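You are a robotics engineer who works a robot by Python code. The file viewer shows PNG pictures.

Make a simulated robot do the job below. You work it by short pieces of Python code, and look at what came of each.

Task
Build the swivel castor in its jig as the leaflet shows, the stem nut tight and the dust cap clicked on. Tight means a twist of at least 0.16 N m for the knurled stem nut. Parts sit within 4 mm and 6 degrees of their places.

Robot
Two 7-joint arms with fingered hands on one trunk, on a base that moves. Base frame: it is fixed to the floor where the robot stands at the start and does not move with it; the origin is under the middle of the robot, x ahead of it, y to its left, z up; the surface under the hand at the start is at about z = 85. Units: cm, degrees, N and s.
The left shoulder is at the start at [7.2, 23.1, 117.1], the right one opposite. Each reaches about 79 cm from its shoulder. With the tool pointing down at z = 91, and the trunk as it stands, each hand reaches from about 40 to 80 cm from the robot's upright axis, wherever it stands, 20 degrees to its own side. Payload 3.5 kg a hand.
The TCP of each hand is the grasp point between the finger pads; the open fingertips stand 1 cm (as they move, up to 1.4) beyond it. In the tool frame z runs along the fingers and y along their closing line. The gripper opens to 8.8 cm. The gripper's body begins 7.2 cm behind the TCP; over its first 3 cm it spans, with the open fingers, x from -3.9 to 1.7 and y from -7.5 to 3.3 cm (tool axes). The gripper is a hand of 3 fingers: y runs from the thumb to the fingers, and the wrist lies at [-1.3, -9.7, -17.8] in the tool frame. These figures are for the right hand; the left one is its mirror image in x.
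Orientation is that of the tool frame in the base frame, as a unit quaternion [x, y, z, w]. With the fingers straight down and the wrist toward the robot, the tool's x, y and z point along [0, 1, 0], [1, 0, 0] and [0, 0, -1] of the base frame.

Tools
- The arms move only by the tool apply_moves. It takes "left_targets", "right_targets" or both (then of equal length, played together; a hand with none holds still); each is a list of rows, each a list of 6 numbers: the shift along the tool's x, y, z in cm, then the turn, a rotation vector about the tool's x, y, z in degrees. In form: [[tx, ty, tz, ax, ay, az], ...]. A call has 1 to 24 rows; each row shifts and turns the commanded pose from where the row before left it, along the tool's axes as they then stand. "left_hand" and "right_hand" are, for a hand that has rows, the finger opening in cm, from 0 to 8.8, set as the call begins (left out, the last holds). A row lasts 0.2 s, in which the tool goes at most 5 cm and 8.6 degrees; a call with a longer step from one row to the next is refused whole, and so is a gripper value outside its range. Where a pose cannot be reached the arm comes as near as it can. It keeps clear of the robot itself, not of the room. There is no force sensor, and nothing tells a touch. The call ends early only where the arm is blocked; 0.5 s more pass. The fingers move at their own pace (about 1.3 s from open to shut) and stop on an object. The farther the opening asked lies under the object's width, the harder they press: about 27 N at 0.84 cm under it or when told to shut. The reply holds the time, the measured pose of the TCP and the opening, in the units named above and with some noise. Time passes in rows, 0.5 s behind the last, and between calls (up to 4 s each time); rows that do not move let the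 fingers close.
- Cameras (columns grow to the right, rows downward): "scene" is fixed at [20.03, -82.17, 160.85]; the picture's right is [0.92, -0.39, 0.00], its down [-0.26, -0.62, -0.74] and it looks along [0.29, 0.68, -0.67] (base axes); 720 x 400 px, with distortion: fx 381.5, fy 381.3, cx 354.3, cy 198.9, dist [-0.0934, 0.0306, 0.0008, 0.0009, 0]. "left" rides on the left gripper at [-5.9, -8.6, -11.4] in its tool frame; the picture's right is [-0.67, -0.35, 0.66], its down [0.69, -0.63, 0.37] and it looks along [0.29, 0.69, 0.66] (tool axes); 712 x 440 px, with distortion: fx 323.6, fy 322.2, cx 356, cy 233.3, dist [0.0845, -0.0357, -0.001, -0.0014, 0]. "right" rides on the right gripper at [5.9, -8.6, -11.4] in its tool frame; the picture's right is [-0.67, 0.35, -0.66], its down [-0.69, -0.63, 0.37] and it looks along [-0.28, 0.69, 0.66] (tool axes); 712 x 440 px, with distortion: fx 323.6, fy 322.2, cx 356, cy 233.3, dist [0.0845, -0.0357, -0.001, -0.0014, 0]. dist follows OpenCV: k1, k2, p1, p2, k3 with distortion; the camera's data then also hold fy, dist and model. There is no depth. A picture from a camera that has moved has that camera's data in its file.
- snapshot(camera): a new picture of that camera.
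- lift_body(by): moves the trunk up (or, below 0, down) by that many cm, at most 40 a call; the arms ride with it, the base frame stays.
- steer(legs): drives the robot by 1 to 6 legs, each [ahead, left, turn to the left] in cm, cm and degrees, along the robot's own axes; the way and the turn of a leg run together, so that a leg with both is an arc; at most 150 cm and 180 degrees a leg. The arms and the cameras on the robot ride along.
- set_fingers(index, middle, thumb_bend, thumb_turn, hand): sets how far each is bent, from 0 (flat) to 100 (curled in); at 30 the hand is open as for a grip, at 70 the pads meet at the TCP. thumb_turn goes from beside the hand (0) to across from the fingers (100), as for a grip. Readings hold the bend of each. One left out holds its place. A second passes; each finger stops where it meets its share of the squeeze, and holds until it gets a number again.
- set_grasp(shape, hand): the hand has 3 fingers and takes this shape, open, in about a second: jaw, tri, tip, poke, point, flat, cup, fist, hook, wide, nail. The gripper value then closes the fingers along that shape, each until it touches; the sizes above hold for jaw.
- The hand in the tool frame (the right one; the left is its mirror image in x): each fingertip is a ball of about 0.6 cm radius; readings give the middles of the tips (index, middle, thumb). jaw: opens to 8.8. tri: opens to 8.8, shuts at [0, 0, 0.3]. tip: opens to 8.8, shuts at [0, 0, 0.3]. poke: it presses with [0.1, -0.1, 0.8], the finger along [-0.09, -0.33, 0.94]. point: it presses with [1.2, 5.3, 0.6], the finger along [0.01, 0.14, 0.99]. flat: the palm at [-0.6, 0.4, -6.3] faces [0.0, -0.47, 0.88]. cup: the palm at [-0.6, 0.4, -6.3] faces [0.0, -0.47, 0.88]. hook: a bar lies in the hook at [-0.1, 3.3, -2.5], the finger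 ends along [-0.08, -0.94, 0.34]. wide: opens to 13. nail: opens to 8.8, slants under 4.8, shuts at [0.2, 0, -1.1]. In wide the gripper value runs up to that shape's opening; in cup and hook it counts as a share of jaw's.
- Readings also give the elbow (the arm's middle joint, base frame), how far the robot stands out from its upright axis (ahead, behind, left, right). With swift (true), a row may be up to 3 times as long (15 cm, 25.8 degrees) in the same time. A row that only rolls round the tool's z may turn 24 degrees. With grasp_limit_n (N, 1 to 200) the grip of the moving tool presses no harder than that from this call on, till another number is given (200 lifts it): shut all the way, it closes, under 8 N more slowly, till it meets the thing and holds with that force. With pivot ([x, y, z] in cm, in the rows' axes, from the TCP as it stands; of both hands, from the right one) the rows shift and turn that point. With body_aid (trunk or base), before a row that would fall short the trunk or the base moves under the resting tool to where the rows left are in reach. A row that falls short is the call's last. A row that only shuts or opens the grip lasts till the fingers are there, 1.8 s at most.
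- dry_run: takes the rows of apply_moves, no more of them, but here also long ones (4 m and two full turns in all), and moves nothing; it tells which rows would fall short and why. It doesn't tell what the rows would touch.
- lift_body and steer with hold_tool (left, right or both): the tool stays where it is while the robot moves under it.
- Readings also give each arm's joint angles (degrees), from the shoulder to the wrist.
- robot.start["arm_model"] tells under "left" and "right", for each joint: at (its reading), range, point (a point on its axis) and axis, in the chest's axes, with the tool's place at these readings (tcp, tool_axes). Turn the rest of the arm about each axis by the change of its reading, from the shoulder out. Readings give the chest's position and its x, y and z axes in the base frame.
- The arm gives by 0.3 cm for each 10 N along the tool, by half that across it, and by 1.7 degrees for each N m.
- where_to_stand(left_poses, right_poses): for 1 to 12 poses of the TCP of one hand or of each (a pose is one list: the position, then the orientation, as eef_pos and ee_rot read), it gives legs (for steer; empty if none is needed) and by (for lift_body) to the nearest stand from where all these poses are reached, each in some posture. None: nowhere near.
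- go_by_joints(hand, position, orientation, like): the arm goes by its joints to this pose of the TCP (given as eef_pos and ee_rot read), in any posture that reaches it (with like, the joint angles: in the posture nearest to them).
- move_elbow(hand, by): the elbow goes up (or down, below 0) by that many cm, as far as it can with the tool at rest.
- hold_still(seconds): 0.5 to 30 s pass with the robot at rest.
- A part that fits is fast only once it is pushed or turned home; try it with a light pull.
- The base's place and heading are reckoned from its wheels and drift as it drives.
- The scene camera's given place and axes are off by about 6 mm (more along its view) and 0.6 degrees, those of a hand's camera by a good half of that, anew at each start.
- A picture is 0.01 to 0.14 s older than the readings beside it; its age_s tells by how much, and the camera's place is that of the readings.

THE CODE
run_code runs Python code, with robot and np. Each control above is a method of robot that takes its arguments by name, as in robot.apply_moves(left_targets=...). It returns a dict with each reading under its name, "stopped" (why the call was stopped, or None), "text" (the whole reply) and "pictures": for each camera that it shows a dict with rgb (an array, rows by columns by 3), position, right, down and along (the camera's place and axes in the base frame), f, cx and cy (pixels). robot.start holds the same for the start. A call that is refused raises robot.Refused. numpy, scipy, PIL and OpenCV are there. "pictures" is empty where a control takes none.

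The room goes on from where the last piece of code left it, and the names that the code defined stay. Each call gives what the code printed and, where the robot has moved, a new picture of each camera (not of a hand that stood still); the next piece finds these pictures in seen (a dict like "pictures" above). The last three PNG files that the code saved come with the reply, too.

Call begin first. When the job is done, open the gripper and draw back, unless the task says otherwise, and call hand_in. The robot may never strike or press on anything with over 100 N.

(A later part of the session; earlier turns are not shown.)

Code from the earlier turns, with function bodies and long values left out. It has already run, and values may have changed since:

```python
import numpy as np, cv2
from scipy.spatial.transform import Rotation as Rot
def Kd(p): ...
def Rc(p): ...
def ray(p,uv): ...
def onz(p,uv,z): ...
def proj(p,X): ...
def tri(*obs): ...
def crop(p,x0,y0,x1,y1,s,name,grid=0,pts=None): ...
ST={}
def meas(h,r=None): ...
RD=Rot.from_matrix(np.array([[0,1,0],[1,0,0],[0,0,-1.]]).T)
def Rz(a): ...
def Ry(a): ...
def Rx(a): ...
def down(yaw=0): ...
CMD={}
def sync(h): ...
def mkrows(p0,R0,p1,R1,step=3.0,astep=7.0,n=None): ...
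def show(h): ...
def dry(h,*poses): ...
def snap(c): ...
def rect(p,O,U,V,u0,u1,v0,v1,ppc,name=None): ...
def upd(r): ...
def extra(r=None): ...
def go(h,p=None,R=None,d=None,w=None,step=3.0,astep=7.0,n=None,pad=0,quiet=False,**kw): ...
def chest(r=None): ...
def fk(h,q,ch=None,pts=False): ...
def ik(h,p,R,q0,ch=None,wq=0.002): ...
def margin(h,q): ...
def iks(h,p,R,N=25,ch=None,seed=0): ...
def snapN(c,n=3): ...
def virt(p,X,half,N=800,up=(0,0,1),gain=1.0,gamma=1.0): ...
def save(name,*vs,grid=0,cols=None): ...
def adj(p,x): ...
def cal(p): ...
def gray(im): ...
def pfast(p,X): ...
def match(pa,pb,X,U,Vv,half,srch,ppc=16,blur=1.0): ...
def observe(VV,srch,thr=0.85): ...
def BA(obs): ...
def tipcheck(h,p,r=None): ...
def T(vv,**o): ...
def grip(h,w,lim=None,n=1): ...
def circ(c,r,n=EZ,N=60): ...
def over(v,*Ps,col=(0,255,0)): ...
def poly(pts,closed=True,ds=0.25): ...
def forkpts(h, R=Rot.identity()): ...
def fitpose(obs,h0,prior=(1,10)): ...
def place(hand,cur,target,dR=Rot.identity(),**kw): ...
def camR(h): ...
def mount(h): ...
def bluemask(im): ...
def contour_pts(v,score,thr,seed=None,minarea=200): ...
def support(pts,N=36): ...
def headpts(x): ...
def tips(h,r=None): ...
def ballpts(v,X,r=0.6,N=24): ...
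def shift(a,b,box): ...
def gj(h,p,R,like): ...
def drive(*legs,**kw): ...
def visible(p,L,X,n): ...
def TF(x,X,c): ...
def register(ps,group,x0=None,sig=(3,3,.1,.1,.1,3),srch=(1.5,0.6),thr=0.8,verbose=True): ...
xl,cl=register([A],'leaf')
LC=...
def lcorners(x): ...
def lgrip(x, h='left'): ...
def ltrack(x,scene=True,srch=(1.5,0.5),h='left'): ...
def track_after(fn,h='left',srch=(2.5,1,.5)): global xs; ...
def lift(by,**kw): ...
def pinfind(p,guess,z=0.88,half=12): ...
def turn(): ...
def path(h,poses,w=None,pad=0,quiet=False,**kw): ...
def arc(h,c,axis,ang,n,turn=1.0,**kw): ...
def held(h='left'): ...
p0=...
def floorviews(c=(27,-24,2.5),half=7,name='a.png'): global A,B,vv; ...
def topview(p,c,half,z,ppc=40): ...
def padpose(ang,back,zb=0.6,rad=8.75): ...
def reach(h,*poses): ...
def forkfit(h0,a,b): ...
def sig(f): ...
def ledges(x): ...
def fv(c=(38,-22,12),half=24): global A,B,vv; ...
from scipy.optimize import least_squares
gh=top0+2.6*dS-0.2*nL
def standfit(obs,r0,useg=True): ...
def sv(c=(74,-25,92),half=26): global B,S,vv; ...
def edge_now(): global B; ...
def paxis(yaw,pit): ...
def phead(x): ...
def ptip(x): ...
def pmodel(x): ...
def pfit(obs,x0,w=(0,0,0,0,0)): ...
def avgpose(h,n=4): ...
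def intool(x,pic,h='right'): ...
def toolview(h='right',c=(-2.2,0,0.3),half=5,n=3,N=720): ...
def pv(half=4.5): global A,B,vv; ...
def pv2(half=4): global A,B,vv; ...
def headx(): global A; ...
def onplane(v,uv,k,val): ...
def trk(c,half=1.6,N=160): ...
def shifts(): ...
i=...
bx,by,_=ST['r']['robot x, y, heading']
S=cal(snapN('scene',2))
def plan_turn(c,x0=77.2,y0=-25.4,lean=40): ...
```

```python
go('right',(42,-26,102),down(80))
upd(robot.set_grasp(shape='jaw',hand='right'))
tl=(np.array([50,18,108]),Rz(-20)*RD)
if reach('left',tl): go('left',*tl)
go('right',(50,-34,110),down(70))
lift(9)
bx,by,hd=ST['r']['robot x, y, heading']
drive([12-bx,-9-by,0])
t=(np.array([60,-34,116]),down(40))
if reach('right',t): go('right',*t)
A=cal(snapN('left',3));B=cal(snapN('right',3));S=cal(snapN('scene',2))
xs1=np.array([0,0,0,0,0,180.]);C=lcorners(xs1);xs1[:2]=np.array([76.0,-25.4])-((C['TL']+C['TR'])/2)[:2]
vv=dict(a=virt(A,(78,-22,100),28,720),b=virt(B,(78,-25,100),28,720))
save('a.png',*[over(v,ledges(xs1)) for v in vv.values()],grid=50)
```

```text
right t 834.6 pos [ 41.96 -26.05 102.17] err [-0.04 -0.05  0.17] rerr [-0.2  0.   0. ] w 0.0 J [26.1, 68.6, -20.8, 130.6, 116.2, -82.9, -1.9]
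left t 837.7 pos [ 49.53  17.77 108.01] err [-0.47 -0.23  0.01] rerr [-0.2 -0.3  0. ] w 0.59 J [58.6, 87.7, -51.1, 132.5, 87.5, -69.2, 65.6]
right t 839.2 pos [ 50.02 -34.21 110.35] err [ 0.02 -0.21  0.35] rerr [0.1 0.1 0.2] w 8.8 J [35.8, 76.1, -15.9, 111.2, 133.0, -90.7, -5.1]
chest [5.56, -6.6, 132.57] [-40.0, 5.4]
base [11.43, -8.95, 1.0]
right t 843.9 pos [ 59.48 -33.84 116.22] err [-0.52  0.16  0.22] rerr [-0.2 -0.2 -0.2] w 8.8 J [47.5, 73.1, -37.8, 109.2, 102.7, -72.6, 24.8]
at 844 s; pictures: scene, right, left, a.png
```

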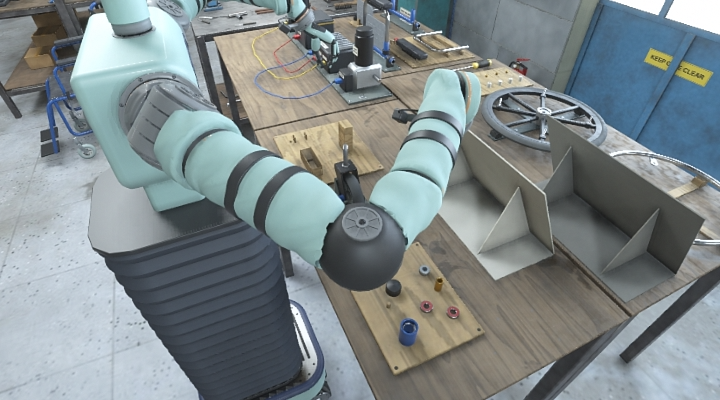

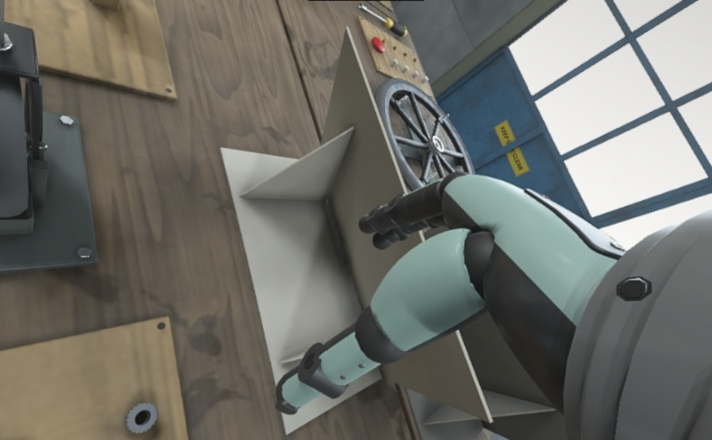

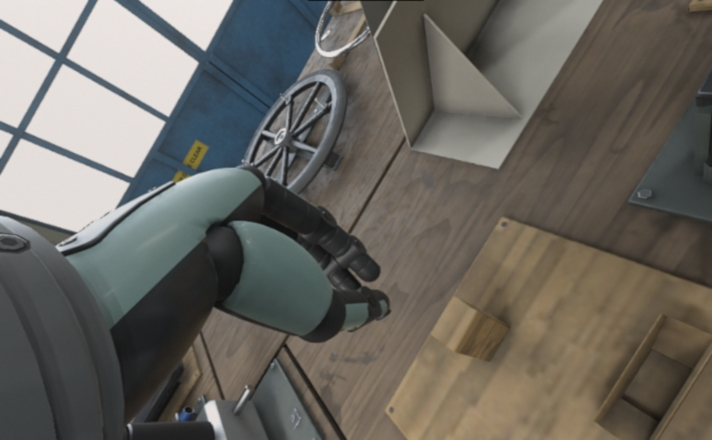

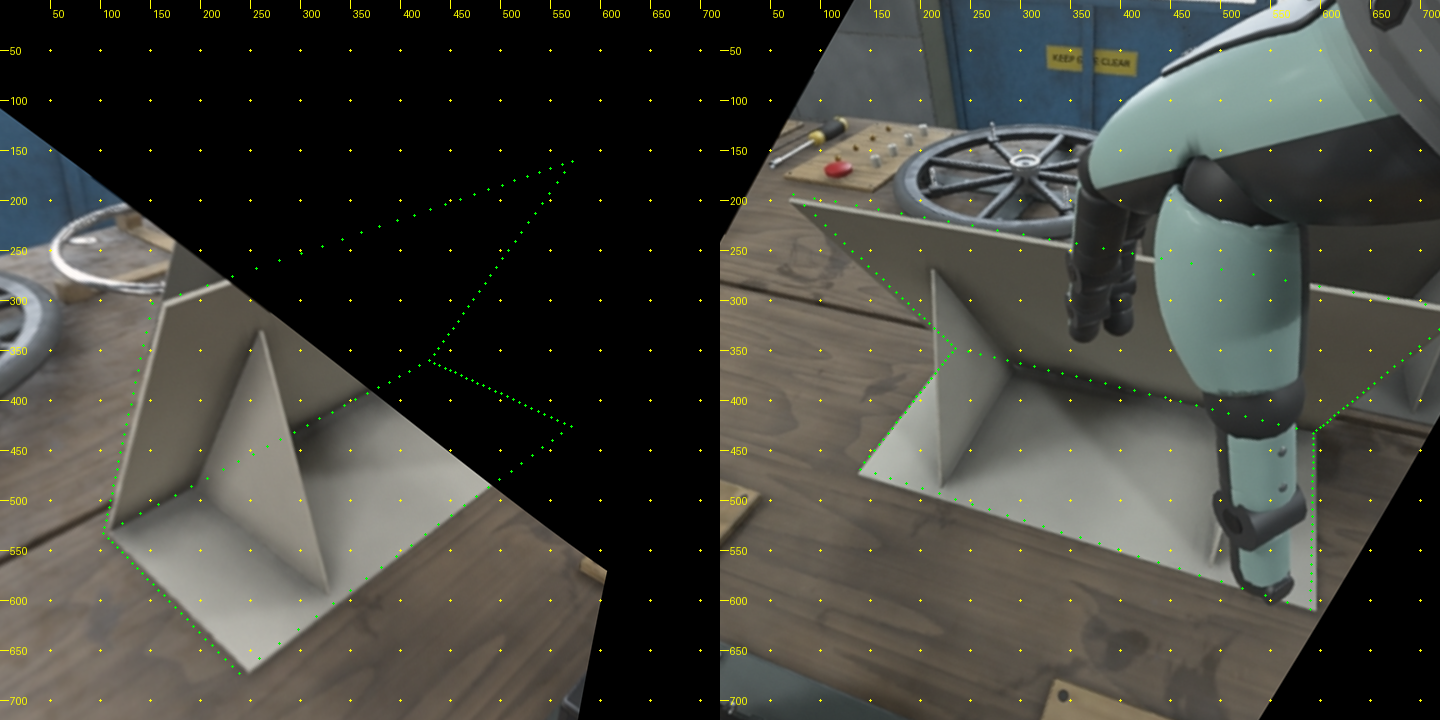

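```python
pg=np.array([76.85,-25.7,108.95]);dP=np.array([0.5,0,-0.866])
Rg=Rz(180)*Ry(38)*RD
pre=[(np.array([66,-31,119.]),Rz(yw)*Ry(38*yw/180)*RD) for yw in (70,110,150,180)]+[(pg-8*dP,Rg)]
ok=reach('right',*pre,(pg,Rg));print(ok)
if ok:
    for t in pre: go('right',*t,w=6.5,quiet=True)
    show('right');print(ST['r']['right_elbow'])
    P=plan_turn((70,-34,121),pg[0],pg[1],38)
    P2=P[:3]+P[3:-3:2]+[P[-4]]+P[-3:]
    print(len(P2),reach('right',*P2))
```

```text
True
right t 852.1 pos [ 72.3  -25.51 116.15] err [-0.55  0.19  0.27] rerr [-0.3 -0.2 -0.3] w 6.64 J [72.8, 28.4, -38.3, 58.7, 111.7, -136.4, -93.6]
[44.71, -37.83, 128.79]
13 True
at 852 s; pictures: scene, right
```

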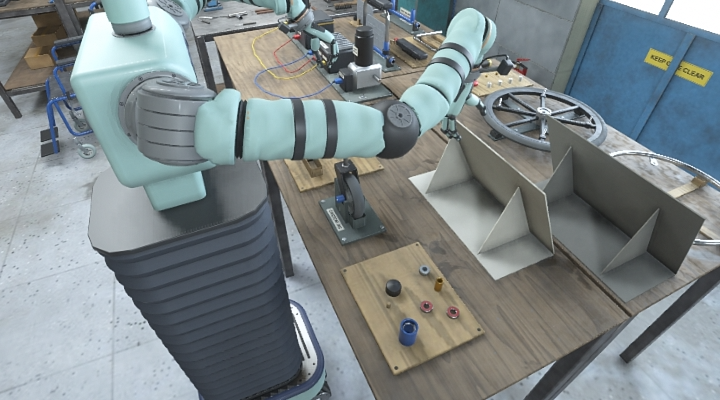

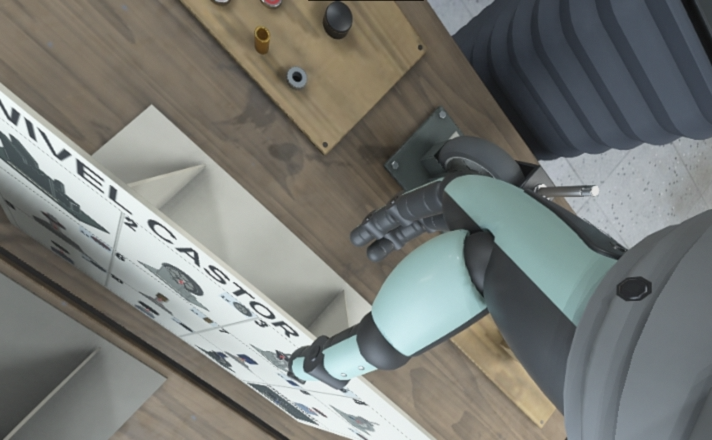

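```python
corr=CMD['right'][0]-meas('right')[0]
go('right',pg+corr-3.5*dP,Rg,step=1.5);corr=CMD['right'][0]-meas('right')[0]
go('right',pg+corr,Rg,step=1.0)
grip('right',1.5,lim=15,n=3);grip('right',0,lim=15,n=4)
go('right',pg+corr+[0,0,2.0],Rz(180)*Ry(36)*RD,step=0.4,astep=1)
go('right',pg+corr+[-1.5,0,5.5],Rz(180)*Ry(32)*RD,step=0.5,astep=1)
held('right')
def fore(h='right'):
    p,R=meas(h);w=p+R.apply([-1.3 if h=='right' else 1.3,-9.7,-17.8]);e=np.array(ST['r'][h+'_elbow']);return e,w
print(fore())
```

```text
right t 853.5 pos [ 75.22 -25.79 111.91] err [-0.43  0.1   0.2 ] rerr [-0.3 -0.2 -0.4] w 6.64 J [74.2, 22.0, -36.7, 42.0, 96.9, -123.7, -111.1]
right t 854.7 pos [ 76.92 -25.55 108.99] err [-0.36  0.25  0.24] rerr [-0.3 -0.2 -0.3] w 6.64 J [79.7, 15.3, -38.2, 20.7, 88.5, -109.4, -127.9]
right t 856.6 pos [ 76.89 -25.61 108.87] err [-0.39  0.19  0.12] rerr [-0.3 -0.2 -0.4] w 1.29 J [79.7, 15.2, -38.3, 20.6, 88.5, -109.3, -128.0]
[[0.47, 1.33, 0.38], [-0.85, 1.3, 0.25], [-0.03, -1.41, 0.28]] [63.0, 63.0, 64.0, 100.0]
right t 858.3 pos [ 76.88 -25.65 108.89] err [-0.4   0.15  0.14] rerr [-0.3 -0.2 -0.3] w 0.0 J [79.7, 15.2, -38.3, 20.5, 88.5, -109.3, -128.0]
[[0.33, 0.25, 0.34], [-0.91, 0.29, 0.19], [-0.03, -0.67, 0.16]] [71.0, 71.0, 69.0, 100.0]
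!! right hand out of reach, approached as far as the arm can row 5 (row 5: the arm is stretched; short by 0.4 cm and 1.0 degrees)
>> right hand out of reach, approached as far as the arm can: row 5 (row 5: the arm is stretched; short by 0.4 cm and 1.0 degrees)
right t 859.7 pos [ 76.68 -25.75 110.54] err [-0.6   0.05 -0.21] rerr [-0.4 -0.4 -0.2] w 0.0 J [86.0, 12.3, -38.9, 8.2, 89.9, -108.6, -133.7]
Traceback (most recent call last):
  File "code162", line 5, in <module>
    go('right',pg+corr+[0,0,2.0],Rz(180)*Ry(36)*RD,step=0.4,astep=1)
    ~~^^^^^^^^^^^^^^^^^^^^^^^^^^^^^^^^^^^^^^^^^^^^^^^^^^^^^^^^^^^^^^
RuntimeError: move fell short
at 860 s; pictures: scene, right
```

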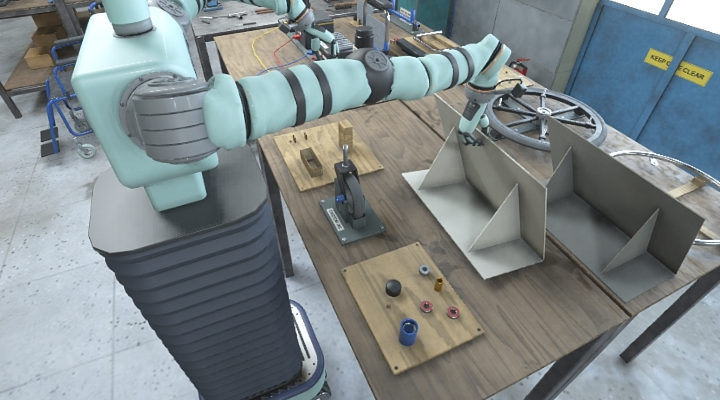

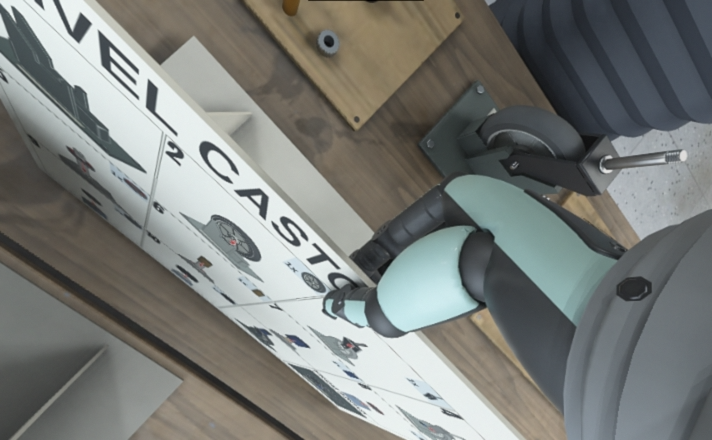

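```python
def fore(h='right'):
    p,R=meas(h);w=p+R.apply([-1.3 if h=='right' else 1.3,-9.7,-17.8]);e=np.array(ST['r'][h+'_elbow']);return e,w
t1=(np.array([74.5,-25.7,113.]),Rz(180)*Ry(36)*RD);t2=(np.array([72.5,-29,119.]),Rz(180)*Ry(32)*RD);t3=(np.array([70.5,-34,122.]),Rz(176)*Ry(30)*RD)
assert reach('right',t1,t2,t3)
go('right',*t1,step=0.5,astep=1);go('right',*t2,step=0.7,astep=1);go('right',*t3,step=0.7,astep=1)
held('right');print(fore())
```

```text
right t 861.6 pos [ 74.4  -25.64 113.12] err [-0.1   0.06  0.12] rerr [-0.2 -0.5  0.2] w 0.0 J [74.2, 22.2, -33.8, 43.9, 100.1, -130.4, -107.1]
right t 864.3 pos [ 72.5  -29.23 119.03] err [ 0.   -0.23  0.03] rerr [ 0.2 -0.3  0.1] w 0.0 J [77.6, 30.1, -37.5, 48.6, 122.2, -146.2, -94.4]
right t 866.7 pos [ 70.36 -34.22 122.03] err [-0.14 -0.22  0.03] rerr [ 0.  -0.4  0.3] w 0.0 J [79.3, 41.1, -46.6, 54.7, 137.4, -147.7, -88.5]
   tips [[0.25, 0.38, 0.33], [-0.92, 0.19, 0.07], [0.06, -0.71, 0.28]] w 0.0
(array([ 43.22, -42.92, 134.98]), array([ 69.791, -32.908, 142.293]))
at 867 s; pictures: scene, right
```

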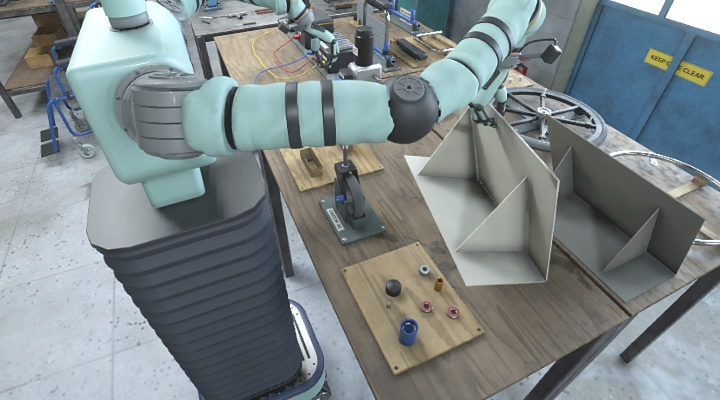

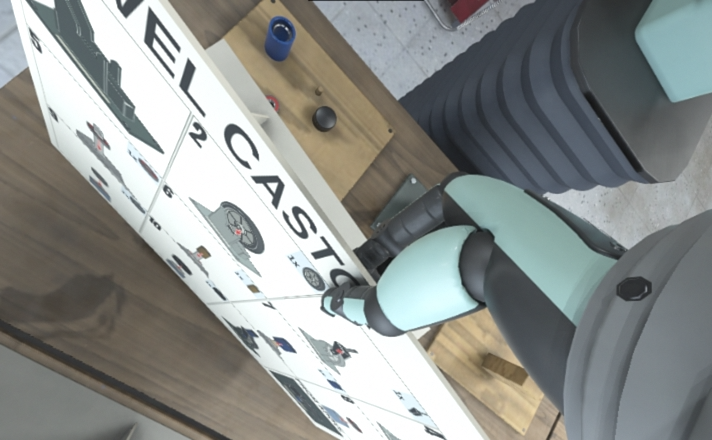

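```python
c=CMD['right'][0].copy()
def tp(yw): return (c,Rz(yw)*Ry(30*yw/176)*RD)
assert reach('right',*[tp(y) for y in range(160,-1,-20)])
path('right',[tp(y) for y in np.arange(174,86,-2.5)])
held('right');print(fore())
```

```text
right t 875.5 pos [ 70.34 -34.24 122.13] err [-0.16 -0.24  0.13] rerr [ 0.6 -0.2  0.4] w 0.0 J [82.2, 45.2, -55.1, 44.8, 138.6, -114.6, -30.3]
   tips [[0.56, 0.47, 0.51], [-0.92, 0.41, 0.1], [0.08, -0.62, 0.18]] w 0.0
(array([ 42.98, -44.07, 136.6 ]), array([ 71.312, -39.36 , 141.763]))
at 876 s; pictures: scene, right
```

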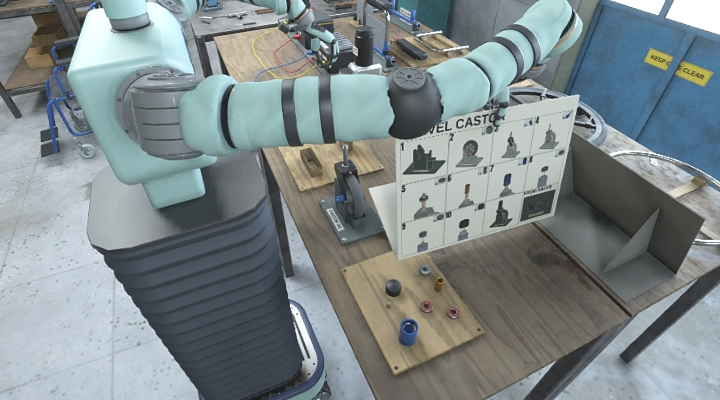

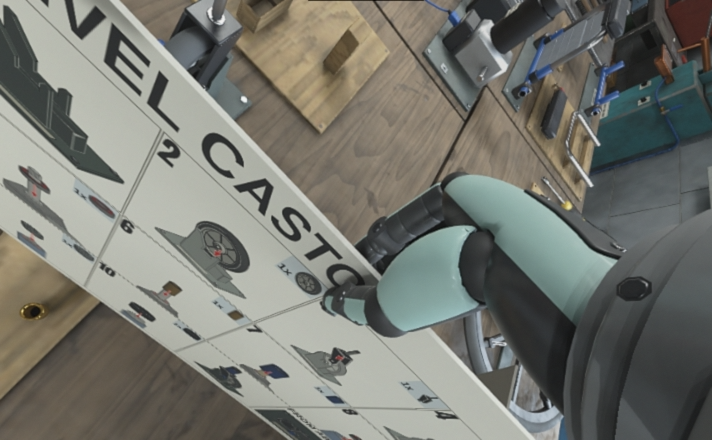

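```python
c=np.array([71.5,-35.5,124.])
assert reach('right',*[tp(y) for y in range(86,-1,-20)])
go('right',*tp(86),step=0.6)
path('right',[tp(y) for y in np.arange(84,-0.1,-2.4)])
held('right');print(fore())
upd(robot.hold_still(seconds=2))
xs=np.zeros(6);R0=Ry(-16);xs[3:]=R0.as_rotvec(degrees=True);xs[:3]=meas('right')[0]-R0.apply(gh-cl)-cl
xs=ltrack(xs,True,(2.5,0.8),'right');print(lcorners(xs),lgrip(xs,'right'))
```

```text
right t 876.9 pos [ 71.26 -35.54 124.21] err [-0.24 -0.04  0.21] rerr [ 0.5 -0.2  0.4] w 0.0 J [86.4, 42.2, -54.8, 33.5, 140.1, -119.7, -33.3]
right t 885.2 pos [ 71.34 -35.45 123.99] err [-0.16  0.05 -0.01] rerr [ 0.5 -0.3  0.1] w 0.0 J [81.9, 66.2, -68.0, 86.5, 94.8, -77.7, 65.3]
   tips [[0.6, 0.28, 0.34], [-0.89, 0.34, 0.29], [0.22, -0.71, 0.18]] w 0.0
(array([ 37.17, -52.39, 139.22]), array([ 61.542, -36.914, 141.723]))
leaf n 35 rms 0.42 x [ -3.94 -11.21  13.02   0.67 -20.67  -1.86] c [ 72.5 -24.4  96.8]
{'TL': array([ 72.21, -14.3 , 126.88]), 'TR': array([ 70.58, -56.33, 126.02]), 'FL': array([ 67.57, -13.76,  96.95]), 'FR': array([ 65.95, -55.52,  96.09]), 'EL': array([ 85.43, -14.49, 103.69]), 'ER': array([ 83.81, -56.35, 102.82])} [-0.23  2.75 -0.45]
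at 887 s; pictures: scene, right
```

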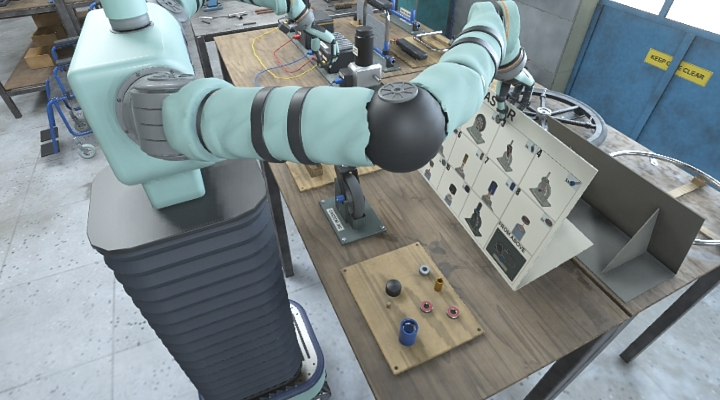

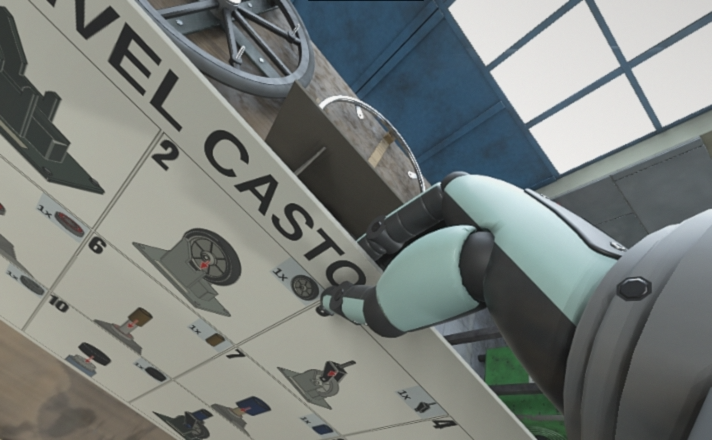

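```python
t=(np.array([71.6,-24.0,113.3]),Rz(1.5)*Ry(3)*RD)
assert reach('right',t,(np.array([80.3,-24,109]),Rz(1.5)*Ry(12)*RD))
p0=meas('right')[0]
go('right',[71.6,-24.0,118],t[1],step=0.8,astep=1,quiet=True);go('right',*t,step=0.6)
upd(robot.hold_still(seconds=2));xs[:3]+=meas('right')[0]-p0
xs=ltrack(xs,False,(2.5,0.8),'right');print(lcorners(xs),lgrip(xs,'right'));print(lcorners(np.zeros(6)))
for i in range(5):
    go('right',d=[0,0,-0.25],step=0.3)
    if meas('right')[0][2]-CMD['right'][0][2]>0.22: break
xs[2]-=0.25*i
xs=ltrack(xs,False,(2.5,0.8),'right');print(lcorners(xs))
```

```text
right hand would fall short: row 2 (row 2: the arm is stretched; short by 0.8 cm and 1.0 degrees; the last pose is in reach with the trunk moved by -5.0 cm; with body_aid the robot looks for a place from which the rows are in reach)
Traceback (most recent call last):
  File "code166", line 2, in <module>
    assert reach('right',t,(np.array([80.3,-24,109]),Rz(1.5)*Ry(12)*RD))
           ~~~~~^^^^^^^^^^^^^^^^^^^^^^^^^^^^^^^^^^^^^^^^^^^^^^^^^^^^^^^^
AssertionError
at 887 s; pictures: scene
```

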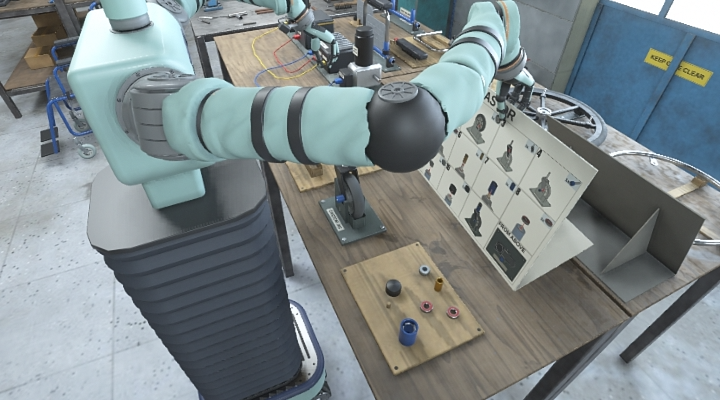

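```python
p0=meas('right')[0]
go('right',[71.6,-24.0,124],Rz(1.5)*Ry(3)*RD,step=0.8,astep=1,quiet=True)
lift(-8)
t=(np.array([71.6,-24.0,113.3]),Rz(1.5)*Ry(3)*RD)
assert reach('right',t,(np.array([80.3,-24,109]),Rz(1.5)*Ry(9)*RD))
go('right',*t,step=0.6)
upd(robot.hold_still(seconds=2));xs[:3]+=meas('right')[0]-p0
xs=ltrack(xs,False,(2.5,0.8),'right');print(lcorners(xs),lgrip(xs,'right'));print(lcorners(np.zeros(6)))
for i in range(6):
    go('right',d=[0,0,-0.25],step=0.3)
    if meas('right')[0][2]-CMD['right'][0][2]>0.25: break
xs[2]-=0.25*i
xs=ltrack(xs,False,(2.5,0.8),'right');print(lcorners(xs))
```

```text
chest [10.41, -8.82, 125.18] [-32.7, 12.8]
right t 894.2 pos [ 71.46 -24.09 113.23] err [-0.14 -0.09 -0.07] rerr [0.  0.4 0. ] w 0.0 J [83.6, 51.1, -63.9, 85.7, 91.9, -90.4, 79.6]
no matches
Traceback (most recent call last):
  File "code167", line 8, in <module>
    xs=ltrack(xs,False,(2.5,0.8),'right');print(lcorners(xs),lgrip(xs,'right'));print(lcorners(np.zeros(6)))
                                                ~~~~~~~~^^^^
  File "code54", line 3, in lcorners
    def lcorners(x): return {k:np.round(TF(x,v,cl),2) for k,v in LC.items()}
                                        ~~^^^^^^^^
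TypeError: 'NoneType' object is not subscriptable
at 896 s; pictures: scene, right, left
```

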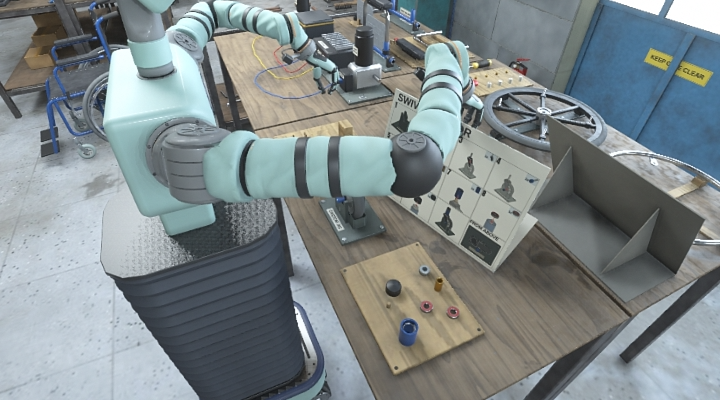

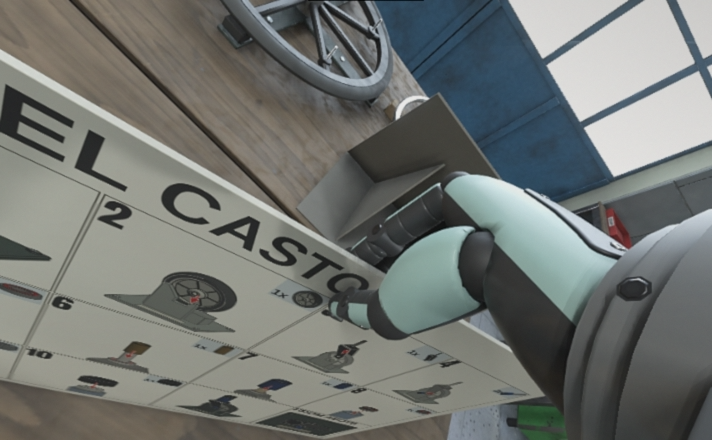

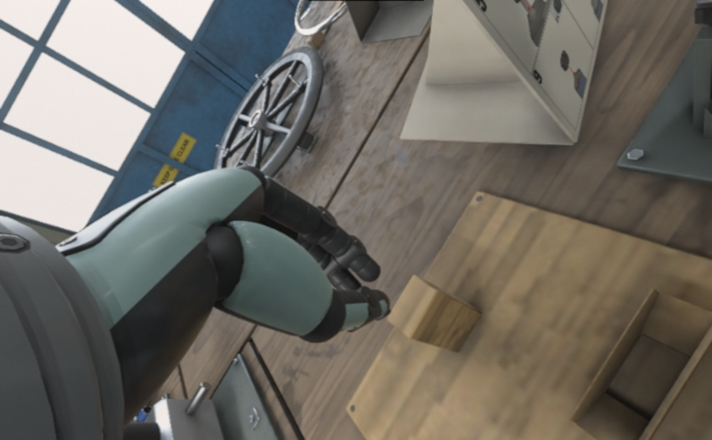

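```python
held('right')
A=cal(snapN('left',2));S=cal(snapN('scene',2))
def standfit2(obs,x0,h='right',wg=4):
    def f(x):
        o=[]
        for v,k,uv in obs: o+=list(np.array(proj(v,TF(x,LC[k],cl)))-uv)
        return np.r_[o,(TF(x,gh,cl)-meas(h)[0])*wg]
    s=least_squares(f,x0);print('res',np.round(s.fun,1));return s.x
x0=np.array([-4,0,2,0,-18,10.])
xs=standfit2([(S,'FR',(491,270)),(S,'TR',(551,168)),(S,'ER',(537,218)),(S,'TL',(397,88)),(A,'FL',(577,144)),(A,'EL',(402,138))],x0)
print(xs,lcorners(xs))
x2=ltrack(xs,False,(2.5,0.8),'right')
if x2 is not None: xs=x2;print(lcorners(xs),lgrip(xs,'right'))
tv=toolview(c=(0,0,0),half=4);save('a.png',tv)
```

```text
tips [[0.54, 0.13, 0.34], [-0.81, 0.57, 0.31], [-0.36, -0.77, 0.18]] w 0.0
res [ 1.5  2.9 -0.2 -0.1 -0.1  1.8 -2.4 -1.   0.1 -1.2 -1.9  1.3  0.3  1.1 -0.3]
[ -3.996  -0.653   2.482   5.08  -17.287  19.504] {'TL': array([ 64.9 ,  -3.92, 116.56]), 'TR': array([ 78.91, -43.56, 114.96]), 'FL': array([58.83, -5.15, 86.9 ]), 'FR': array([ 72.74, -44.54,  85.31]), 'EL': array([76.02,  0.8 , 92.74]), 'ER': array([ 89.96, -38.68,  91.15])}
leaf n 6 rms 0.2 x [ -3.99  -0.98   2.03   5.27 -17.65  19.25] c [ 72.5 -24.4  96.8]
{'TL': array([ 64.9 ,  -4.31, 116.19]), 'TR': array([ 78.75, -44.  , 114.47]), 'FL': array([58.98, -5.38, 86.5 ]), 'FR': array([ 72.75, -44.81,  84.79]), 'EL': array([76.16,  0.47, 92.46]), 'ER': array([ 89.96, -39.06,  90.75])} [ 0.13  2.39 -0.18]
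at 896 s; pictures: a.png
```

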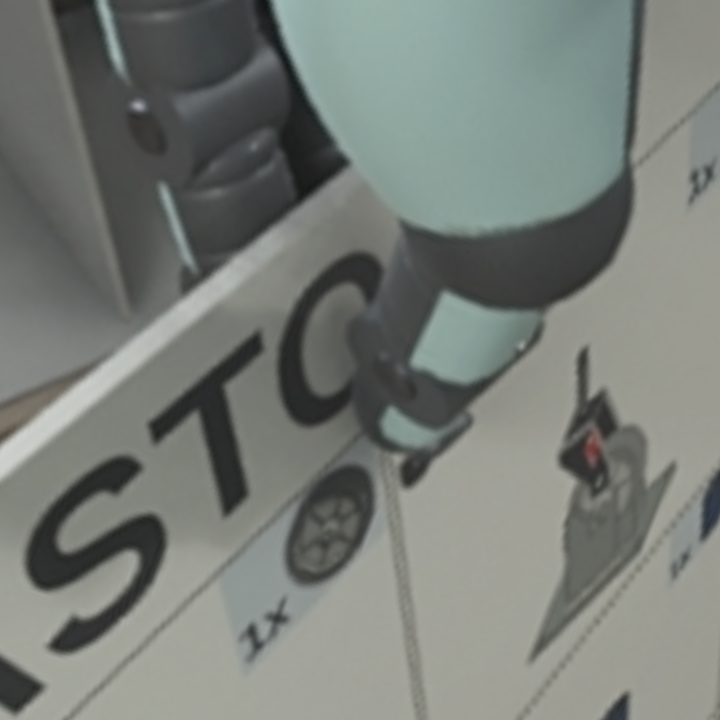

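```python
def lt(n=1):
    global xs
    for yw in (0,-5,5,-10,10,-16):
        R=Rz(yw)*Rot.from_rotvec(xs[3:],degrees=True);x=np.r_[meas('right')[0]-R.apply(gh-cl)-cl,R.as_rotvec(degrees=True)]
        ps=[cal(snapN('right',1)),cal(snapN('scene',1))]
        r=register(ps,'leaf',x,sig=(2,2,2,10,10,10),srch=(2.5,0.8),verbose=False)
        if r[0] is not None:
            xs=r[0];C=lcorners(xs);d=C['FL']-C['FR'];print('yaw %.1f'%np.degrees(np.arctan2(-d[0],d[1])),'FL',C['FL'],'FR',C['FR'],'EL',C['EL']);return np.degrees(np.arctan2(-d[0],d[1]))
    print('lost')
go('right',d=[0,0,2],step=0.4);y=lt()
for i in range(2):
    if y is None or abs(y)<2.5: break
    a_=float(np.clip(-y*0.6,-10,10))
    go('right',R=Rz(a_)*CMD['right'][1],astep=1.0);upd(robot.hold_still(seconds=1.5));y=lt();held('right')
```

```text
right t 897.5 pos [ 71.55 -24.06 115.28] err [-0.05 -0.06 -0.02] rerr [ 0.2  0.4 -0. ] w 0.0 J [85.6, 51.3, -63.4, 84.8, 94.4, -92.3, 79.5]
yaw -1.6 FL [66.94 -3.81 87.33] FR [ 65.78 -45.58  88.21] EL [84.95 -4.07 93.7 ]
at 898 s; pictures: scene, right
```

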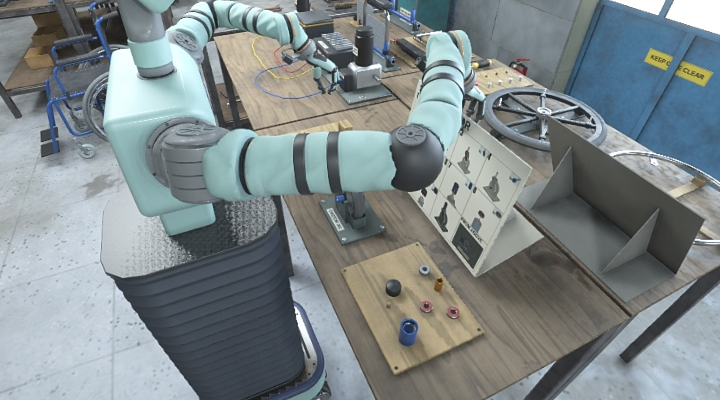

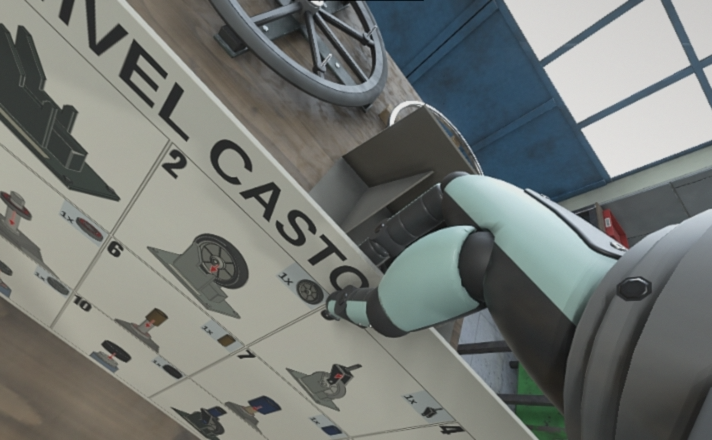

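```python
for i in range(8):
    upd(robot.hold_still(seconds=0.9 if i%2 else 2.3));y=lt()
```

```text
yaw -1.9 FL [67.27 -3.83 87.14] FR [ 65.86 -45.6   88.1 ] EL [85.24 -4.19 93.59]
yaw -1.4 FL [66.87 -3.94 87.01] FR [ 65.82 -45.71  88.29] EL [84.9  -4.09 93.3 ]
yaw -51.6 FL [87.79 -8.   96.91] FR [ 56.55 -32.73  84.25] EL [ 97.93 -23.31 102.15]
yaw -51.3 FL [90.34 -1.58 96.93] FR [ 59.67 -26.14  82.65] EL [100.25 -16.96 102.4 ]
yaw -49.7 FL [89.27 -2.3  96.95] FR [ 58.79 -28.13  84.68] EL [ 99.73 -17.21 102.71]
no matches
no matches
yaw -42.7 FL [86.19 -0.18 94.22] FR [ 58.84 -29.87  83.38] EL [ 98.44 -13.52 100.26]
yaw -40.6 FL [84.77 -0.14 94.53] FR [ 58.26 -31.02  84.97] EL [ 97.92 -12.94  99.83]
yaw -39.3 FL [83.49  0.47 93.86] FR [ 57.7  -31.02  84.33] EL [ 96.88 -12.01  99.32]
at 910 s; pictures: scene
```

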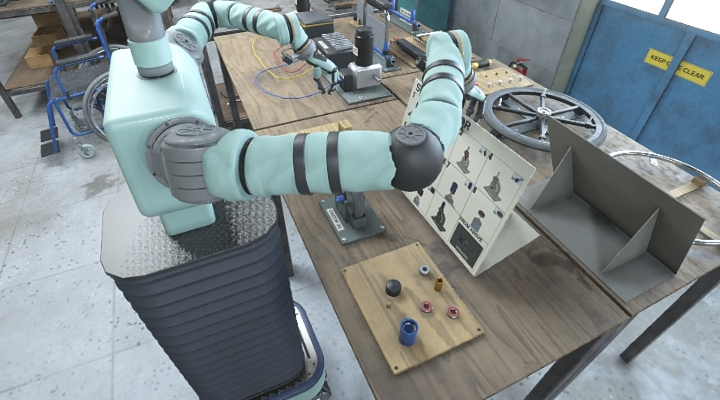

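```python
def lt():
    global xs
    best=None;ps=[cal(snapN('right',1))]
    for yw in (0,-6,6,-12,12):
        R=Rz(yw)*Ry(-19);x=np.r_[meas('right')[0]-R.apply(gh-cl)-cl,R.as_rotvec(degrees=True)]
        import io,contextlib
        f=io.StringIO()
        with contextlib.redirect_stdout(f): r=register(ps,'leaf',x,sig=(1,1,1,8,8,8),srch=(2.5,0.8))
        if r[0] is None: continue
        n=int(f.getvalue().split(' n ')[1].split()[0])
        if best is None or n>best[0]: best=(n,r[0])
        if n>=12: break
    if best is None: print('lost');return
    xs=best[1];C=lcorners(xs);d=C['FL']-C['FR'];y=np.degrees(np.arctan2(-d[0],d[1]));print('n',best[0],'yaw %.1f'%y,'FL',C['FL'],'FR',C['FR'],'EL',C['EL']);return y
for i in range(6):
    upd(robot.hold_still(seconds=0.5));y=lt()
held('right')
```

```text
n 13 yaw -0.7 FL [66.57 -2.91 87.71] FR [ 66.09 -44.71  87.53] EL [84.62 -3.04 93.95]
n 13 yaw -0.2 FL [66.73 -3.76 87.07] FR [ 66.59 -45.55  88.09] EL [84.7  -3.56 93.52]
n 13 yaw -0.1 FL [66.7  -3.09 87.54] FR [ 66.63 -44.89  87.55] EL [84.68 -3.02 93.99]
n 14 yaw -0.3 FL [66.27 -2.88 87.75] FR [ 66.08 -44.68  87.44] EL [84.36 -2.9  93.87]
n 14 yaw -0.8 FL [66.36 -3.22 87.5 ] FR [ 65.78 -45.02  87.81] EL [84.47 -3.32 93.58]
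n 14 yaw -1.0 FL [66.45 -2.3  88.14] FR [ 65.74 -44.09  87.09] EL [84.56 -2.66 94.21]
   tips [[0.51, 0.29, 0.33], [-0.74, 0.4, 0.22], [0.16, -0.7, 0.22]] w 0.0
at 913 s; pictures: scene
```

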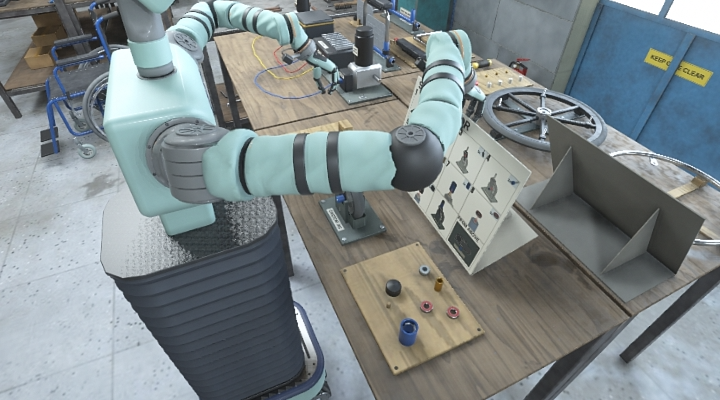

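```python
print(lcorners(np.zeros(6)))
go('right',d=[0,0.2,-2.3],step=0.35)
for i in range(4):
    go('right',d=[0,0,-0.2],step=0.3)
    if meas('right')[0][2]-CMD['right'][0][2]>0.2: break
y=lt()
```

```text
{'TL': array([ 81.22,  -2.7 , 111.37]), 'TR': array([ 80.81, -44.77, 111.37]), 'FL': array([66.3 , -2.82, 85.  ]), 'FR': array([ 65.9 , -44.62,  85.  ]), 'EL': array([85.4, -2.9, 85. ]), 'ER': array([ 85. , -44.8,  85. ])}
right t 915.0 pos [ 71.49 -23.82 113.06] err [-0.11 -0.02  0.06] rerr [-0.   0.3 -0. ] w 0.0 J [83.5, 50.9, -64.0, 85.8, 91.6, -90.3, 80.0]
right t 915.4 pos [ 71.5  -23.82 112.99] err [-0.1  -0.02  0.19] rerr [ 0.   0.2 -0. ] w 0.0 J [83.4, 50.8, -64.0, 85.7, 91.4, -90.2, 80.0]
right t 916.1 pos [ 71.58 -23.72 112.54] err [-0.02  0.08 -0.06] rerr [-0.1  0.4  0. ] w 0.0 J [83.1, 50.6, -64.2, 85.8, 91.1, -90.0, 80.1]
right t 916.8 pos [ 71.46 -23.81 112.42] err [-0.14 -0.01  0.02] rerr [-0.1  0.4  0. ] w 0.0 J [82.8, 50.7, -64.1, 85.9, 90.9, -89.7, 80.0]
right t 917.4 pos [ 71.58 -23.85 112.33] err [-0.02 -0.05  0.13] rerr [ 0.1  0.3 -0. ] w 0.0 J [82.7, 50.6, -64.1, 85.7, 90.8, -89.6, 79.9]
n 11 yaw -15.5 FL [68.18 -2.11 84.99] FR [ 57.01 -42.36  86.4 ] EL [86.31 -6.9  88.61]
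at 917 s; pictures: scene, right
```

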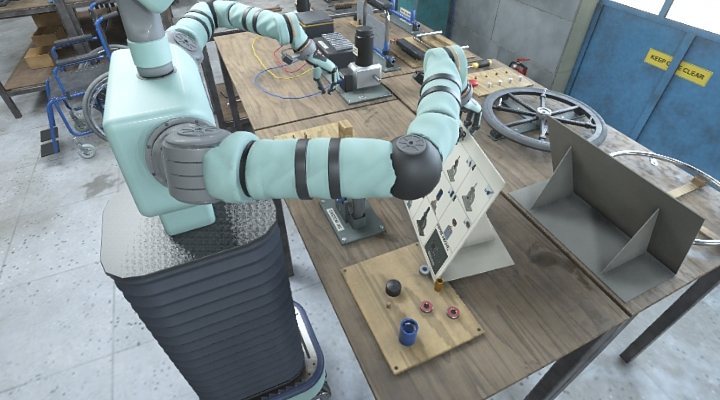

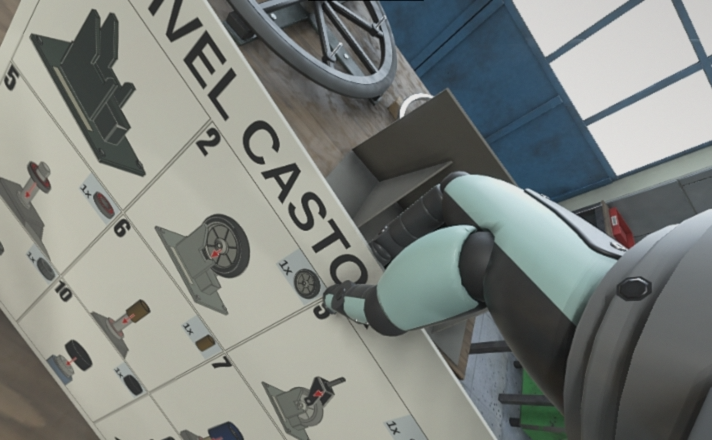

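```python
S=cal(snapN('scene',3));A=cal(snapN('left',2))
y=lt()
save('a.png',virt(S,(58,-42,88),12,720),virt(A,(62,-30,90),22,720),grid=0)
```

```text
n 11 yaw -15.5 FL [68.18 -2.11 84.99] FR [ 57.01 -42.36  86.4 ] EL [86.31 -6.9  88.61]
at 917 s; pictures: a.png
```

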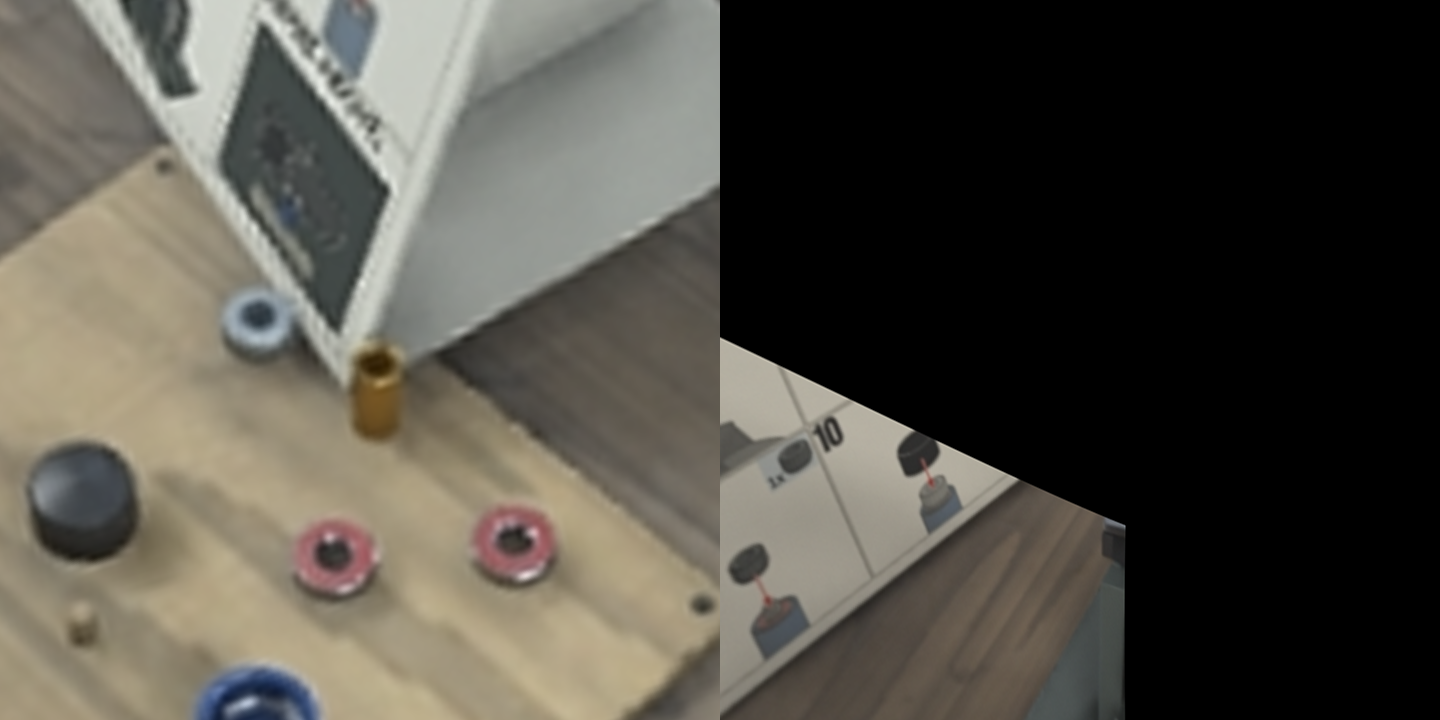

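```python
v=virt(S,(58,-42,88),5,720);save('a.png',v,grid=50)
v12=virt(S,(58,-42,88),12,720)
for k,uv,z in [('corner',(345,390),86.2),('corner2',(345,390),86.6),('spacer top',(377,358),89.37),('nut',(258,316),87.45),('b1',(336,553),86.85),('b2',(513,540),86.8),('cap',(82,485),87.94)]:
    print(k,np.round(onz(v12,uv,z),2))
```

```text
corner [ 57.69 -41.58  86.2 ]
corner2 [ 57.49 -41.8   86.6 ]
spacer top [ 57.74 -43.08  89.37]
nut [ 57.08 -37.94  87.45]
b1 [ 52.66 -46.46  86.85]
b2 [ 57.15 -50.02  86.8 ]
cap [ 48.06 -39.42  87.94]
at 917 s; pictures: a.png
```

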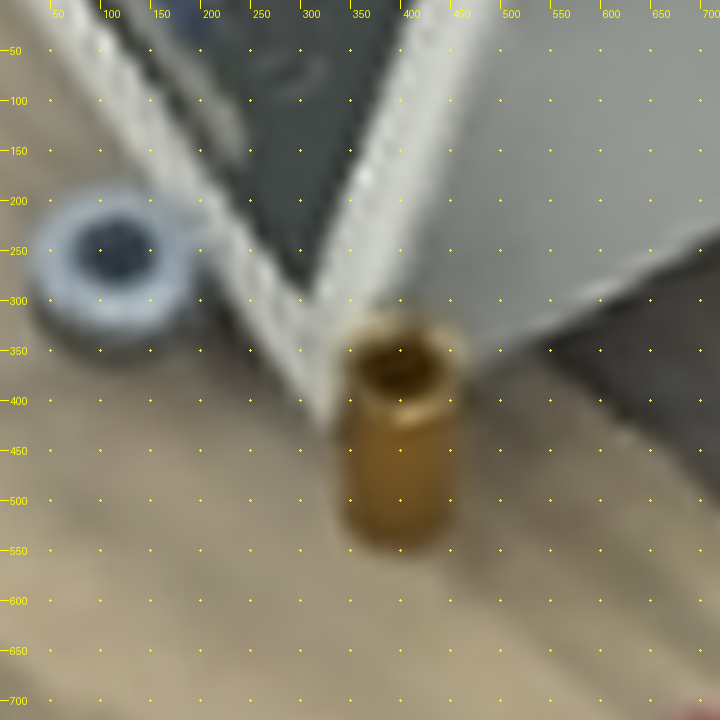

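```python
go('right',d=[0.8,2.0,0.5],step=0.3)
S=cal(snapN('scene',2));va=virt(S,(60,-38,88),12,720);y=lt()
go('right',d=[3.0,0.5,2.5],step=0.4)
upd(robot.hold_still(seconds=2));y=lt()
S=cal(snapN('scene',2));vb=virt(S,(60,-38,88),12,720);save('a.png',va,vb)
```

```text
right t 919.4 pos [ 72.37 -21.82 112.75] err [-0.03 -0.02  0.05] rerr [-0.   0.3 -0. ] w 0.0 J [84.4, 47.0, -64.6, 82.5, 90.6, -90.4, 80.5]
n 15 yaw -11.8 FL [70.12 -0.48 84.96] FR [ 61.58 -41.39  85.53] EL [88.1  -4.05 90.33]
right t 921.9 pos [ 75.43 -21.24 115.27] err [0.03 0.06 0.07] rerr [-0.   0.3 -0. ] w 0.0 J [88.1, 42.0, -63.3, 70.3, 92.3, -90.5, 73.4]
n 13 yaw -3.9 FL [72.7   1.47 88.13] FR [ 69.86 -40.19  86.16] EL [90.42  0.03 95.12]
at 924 s; pictures: scene, right, a.png
```

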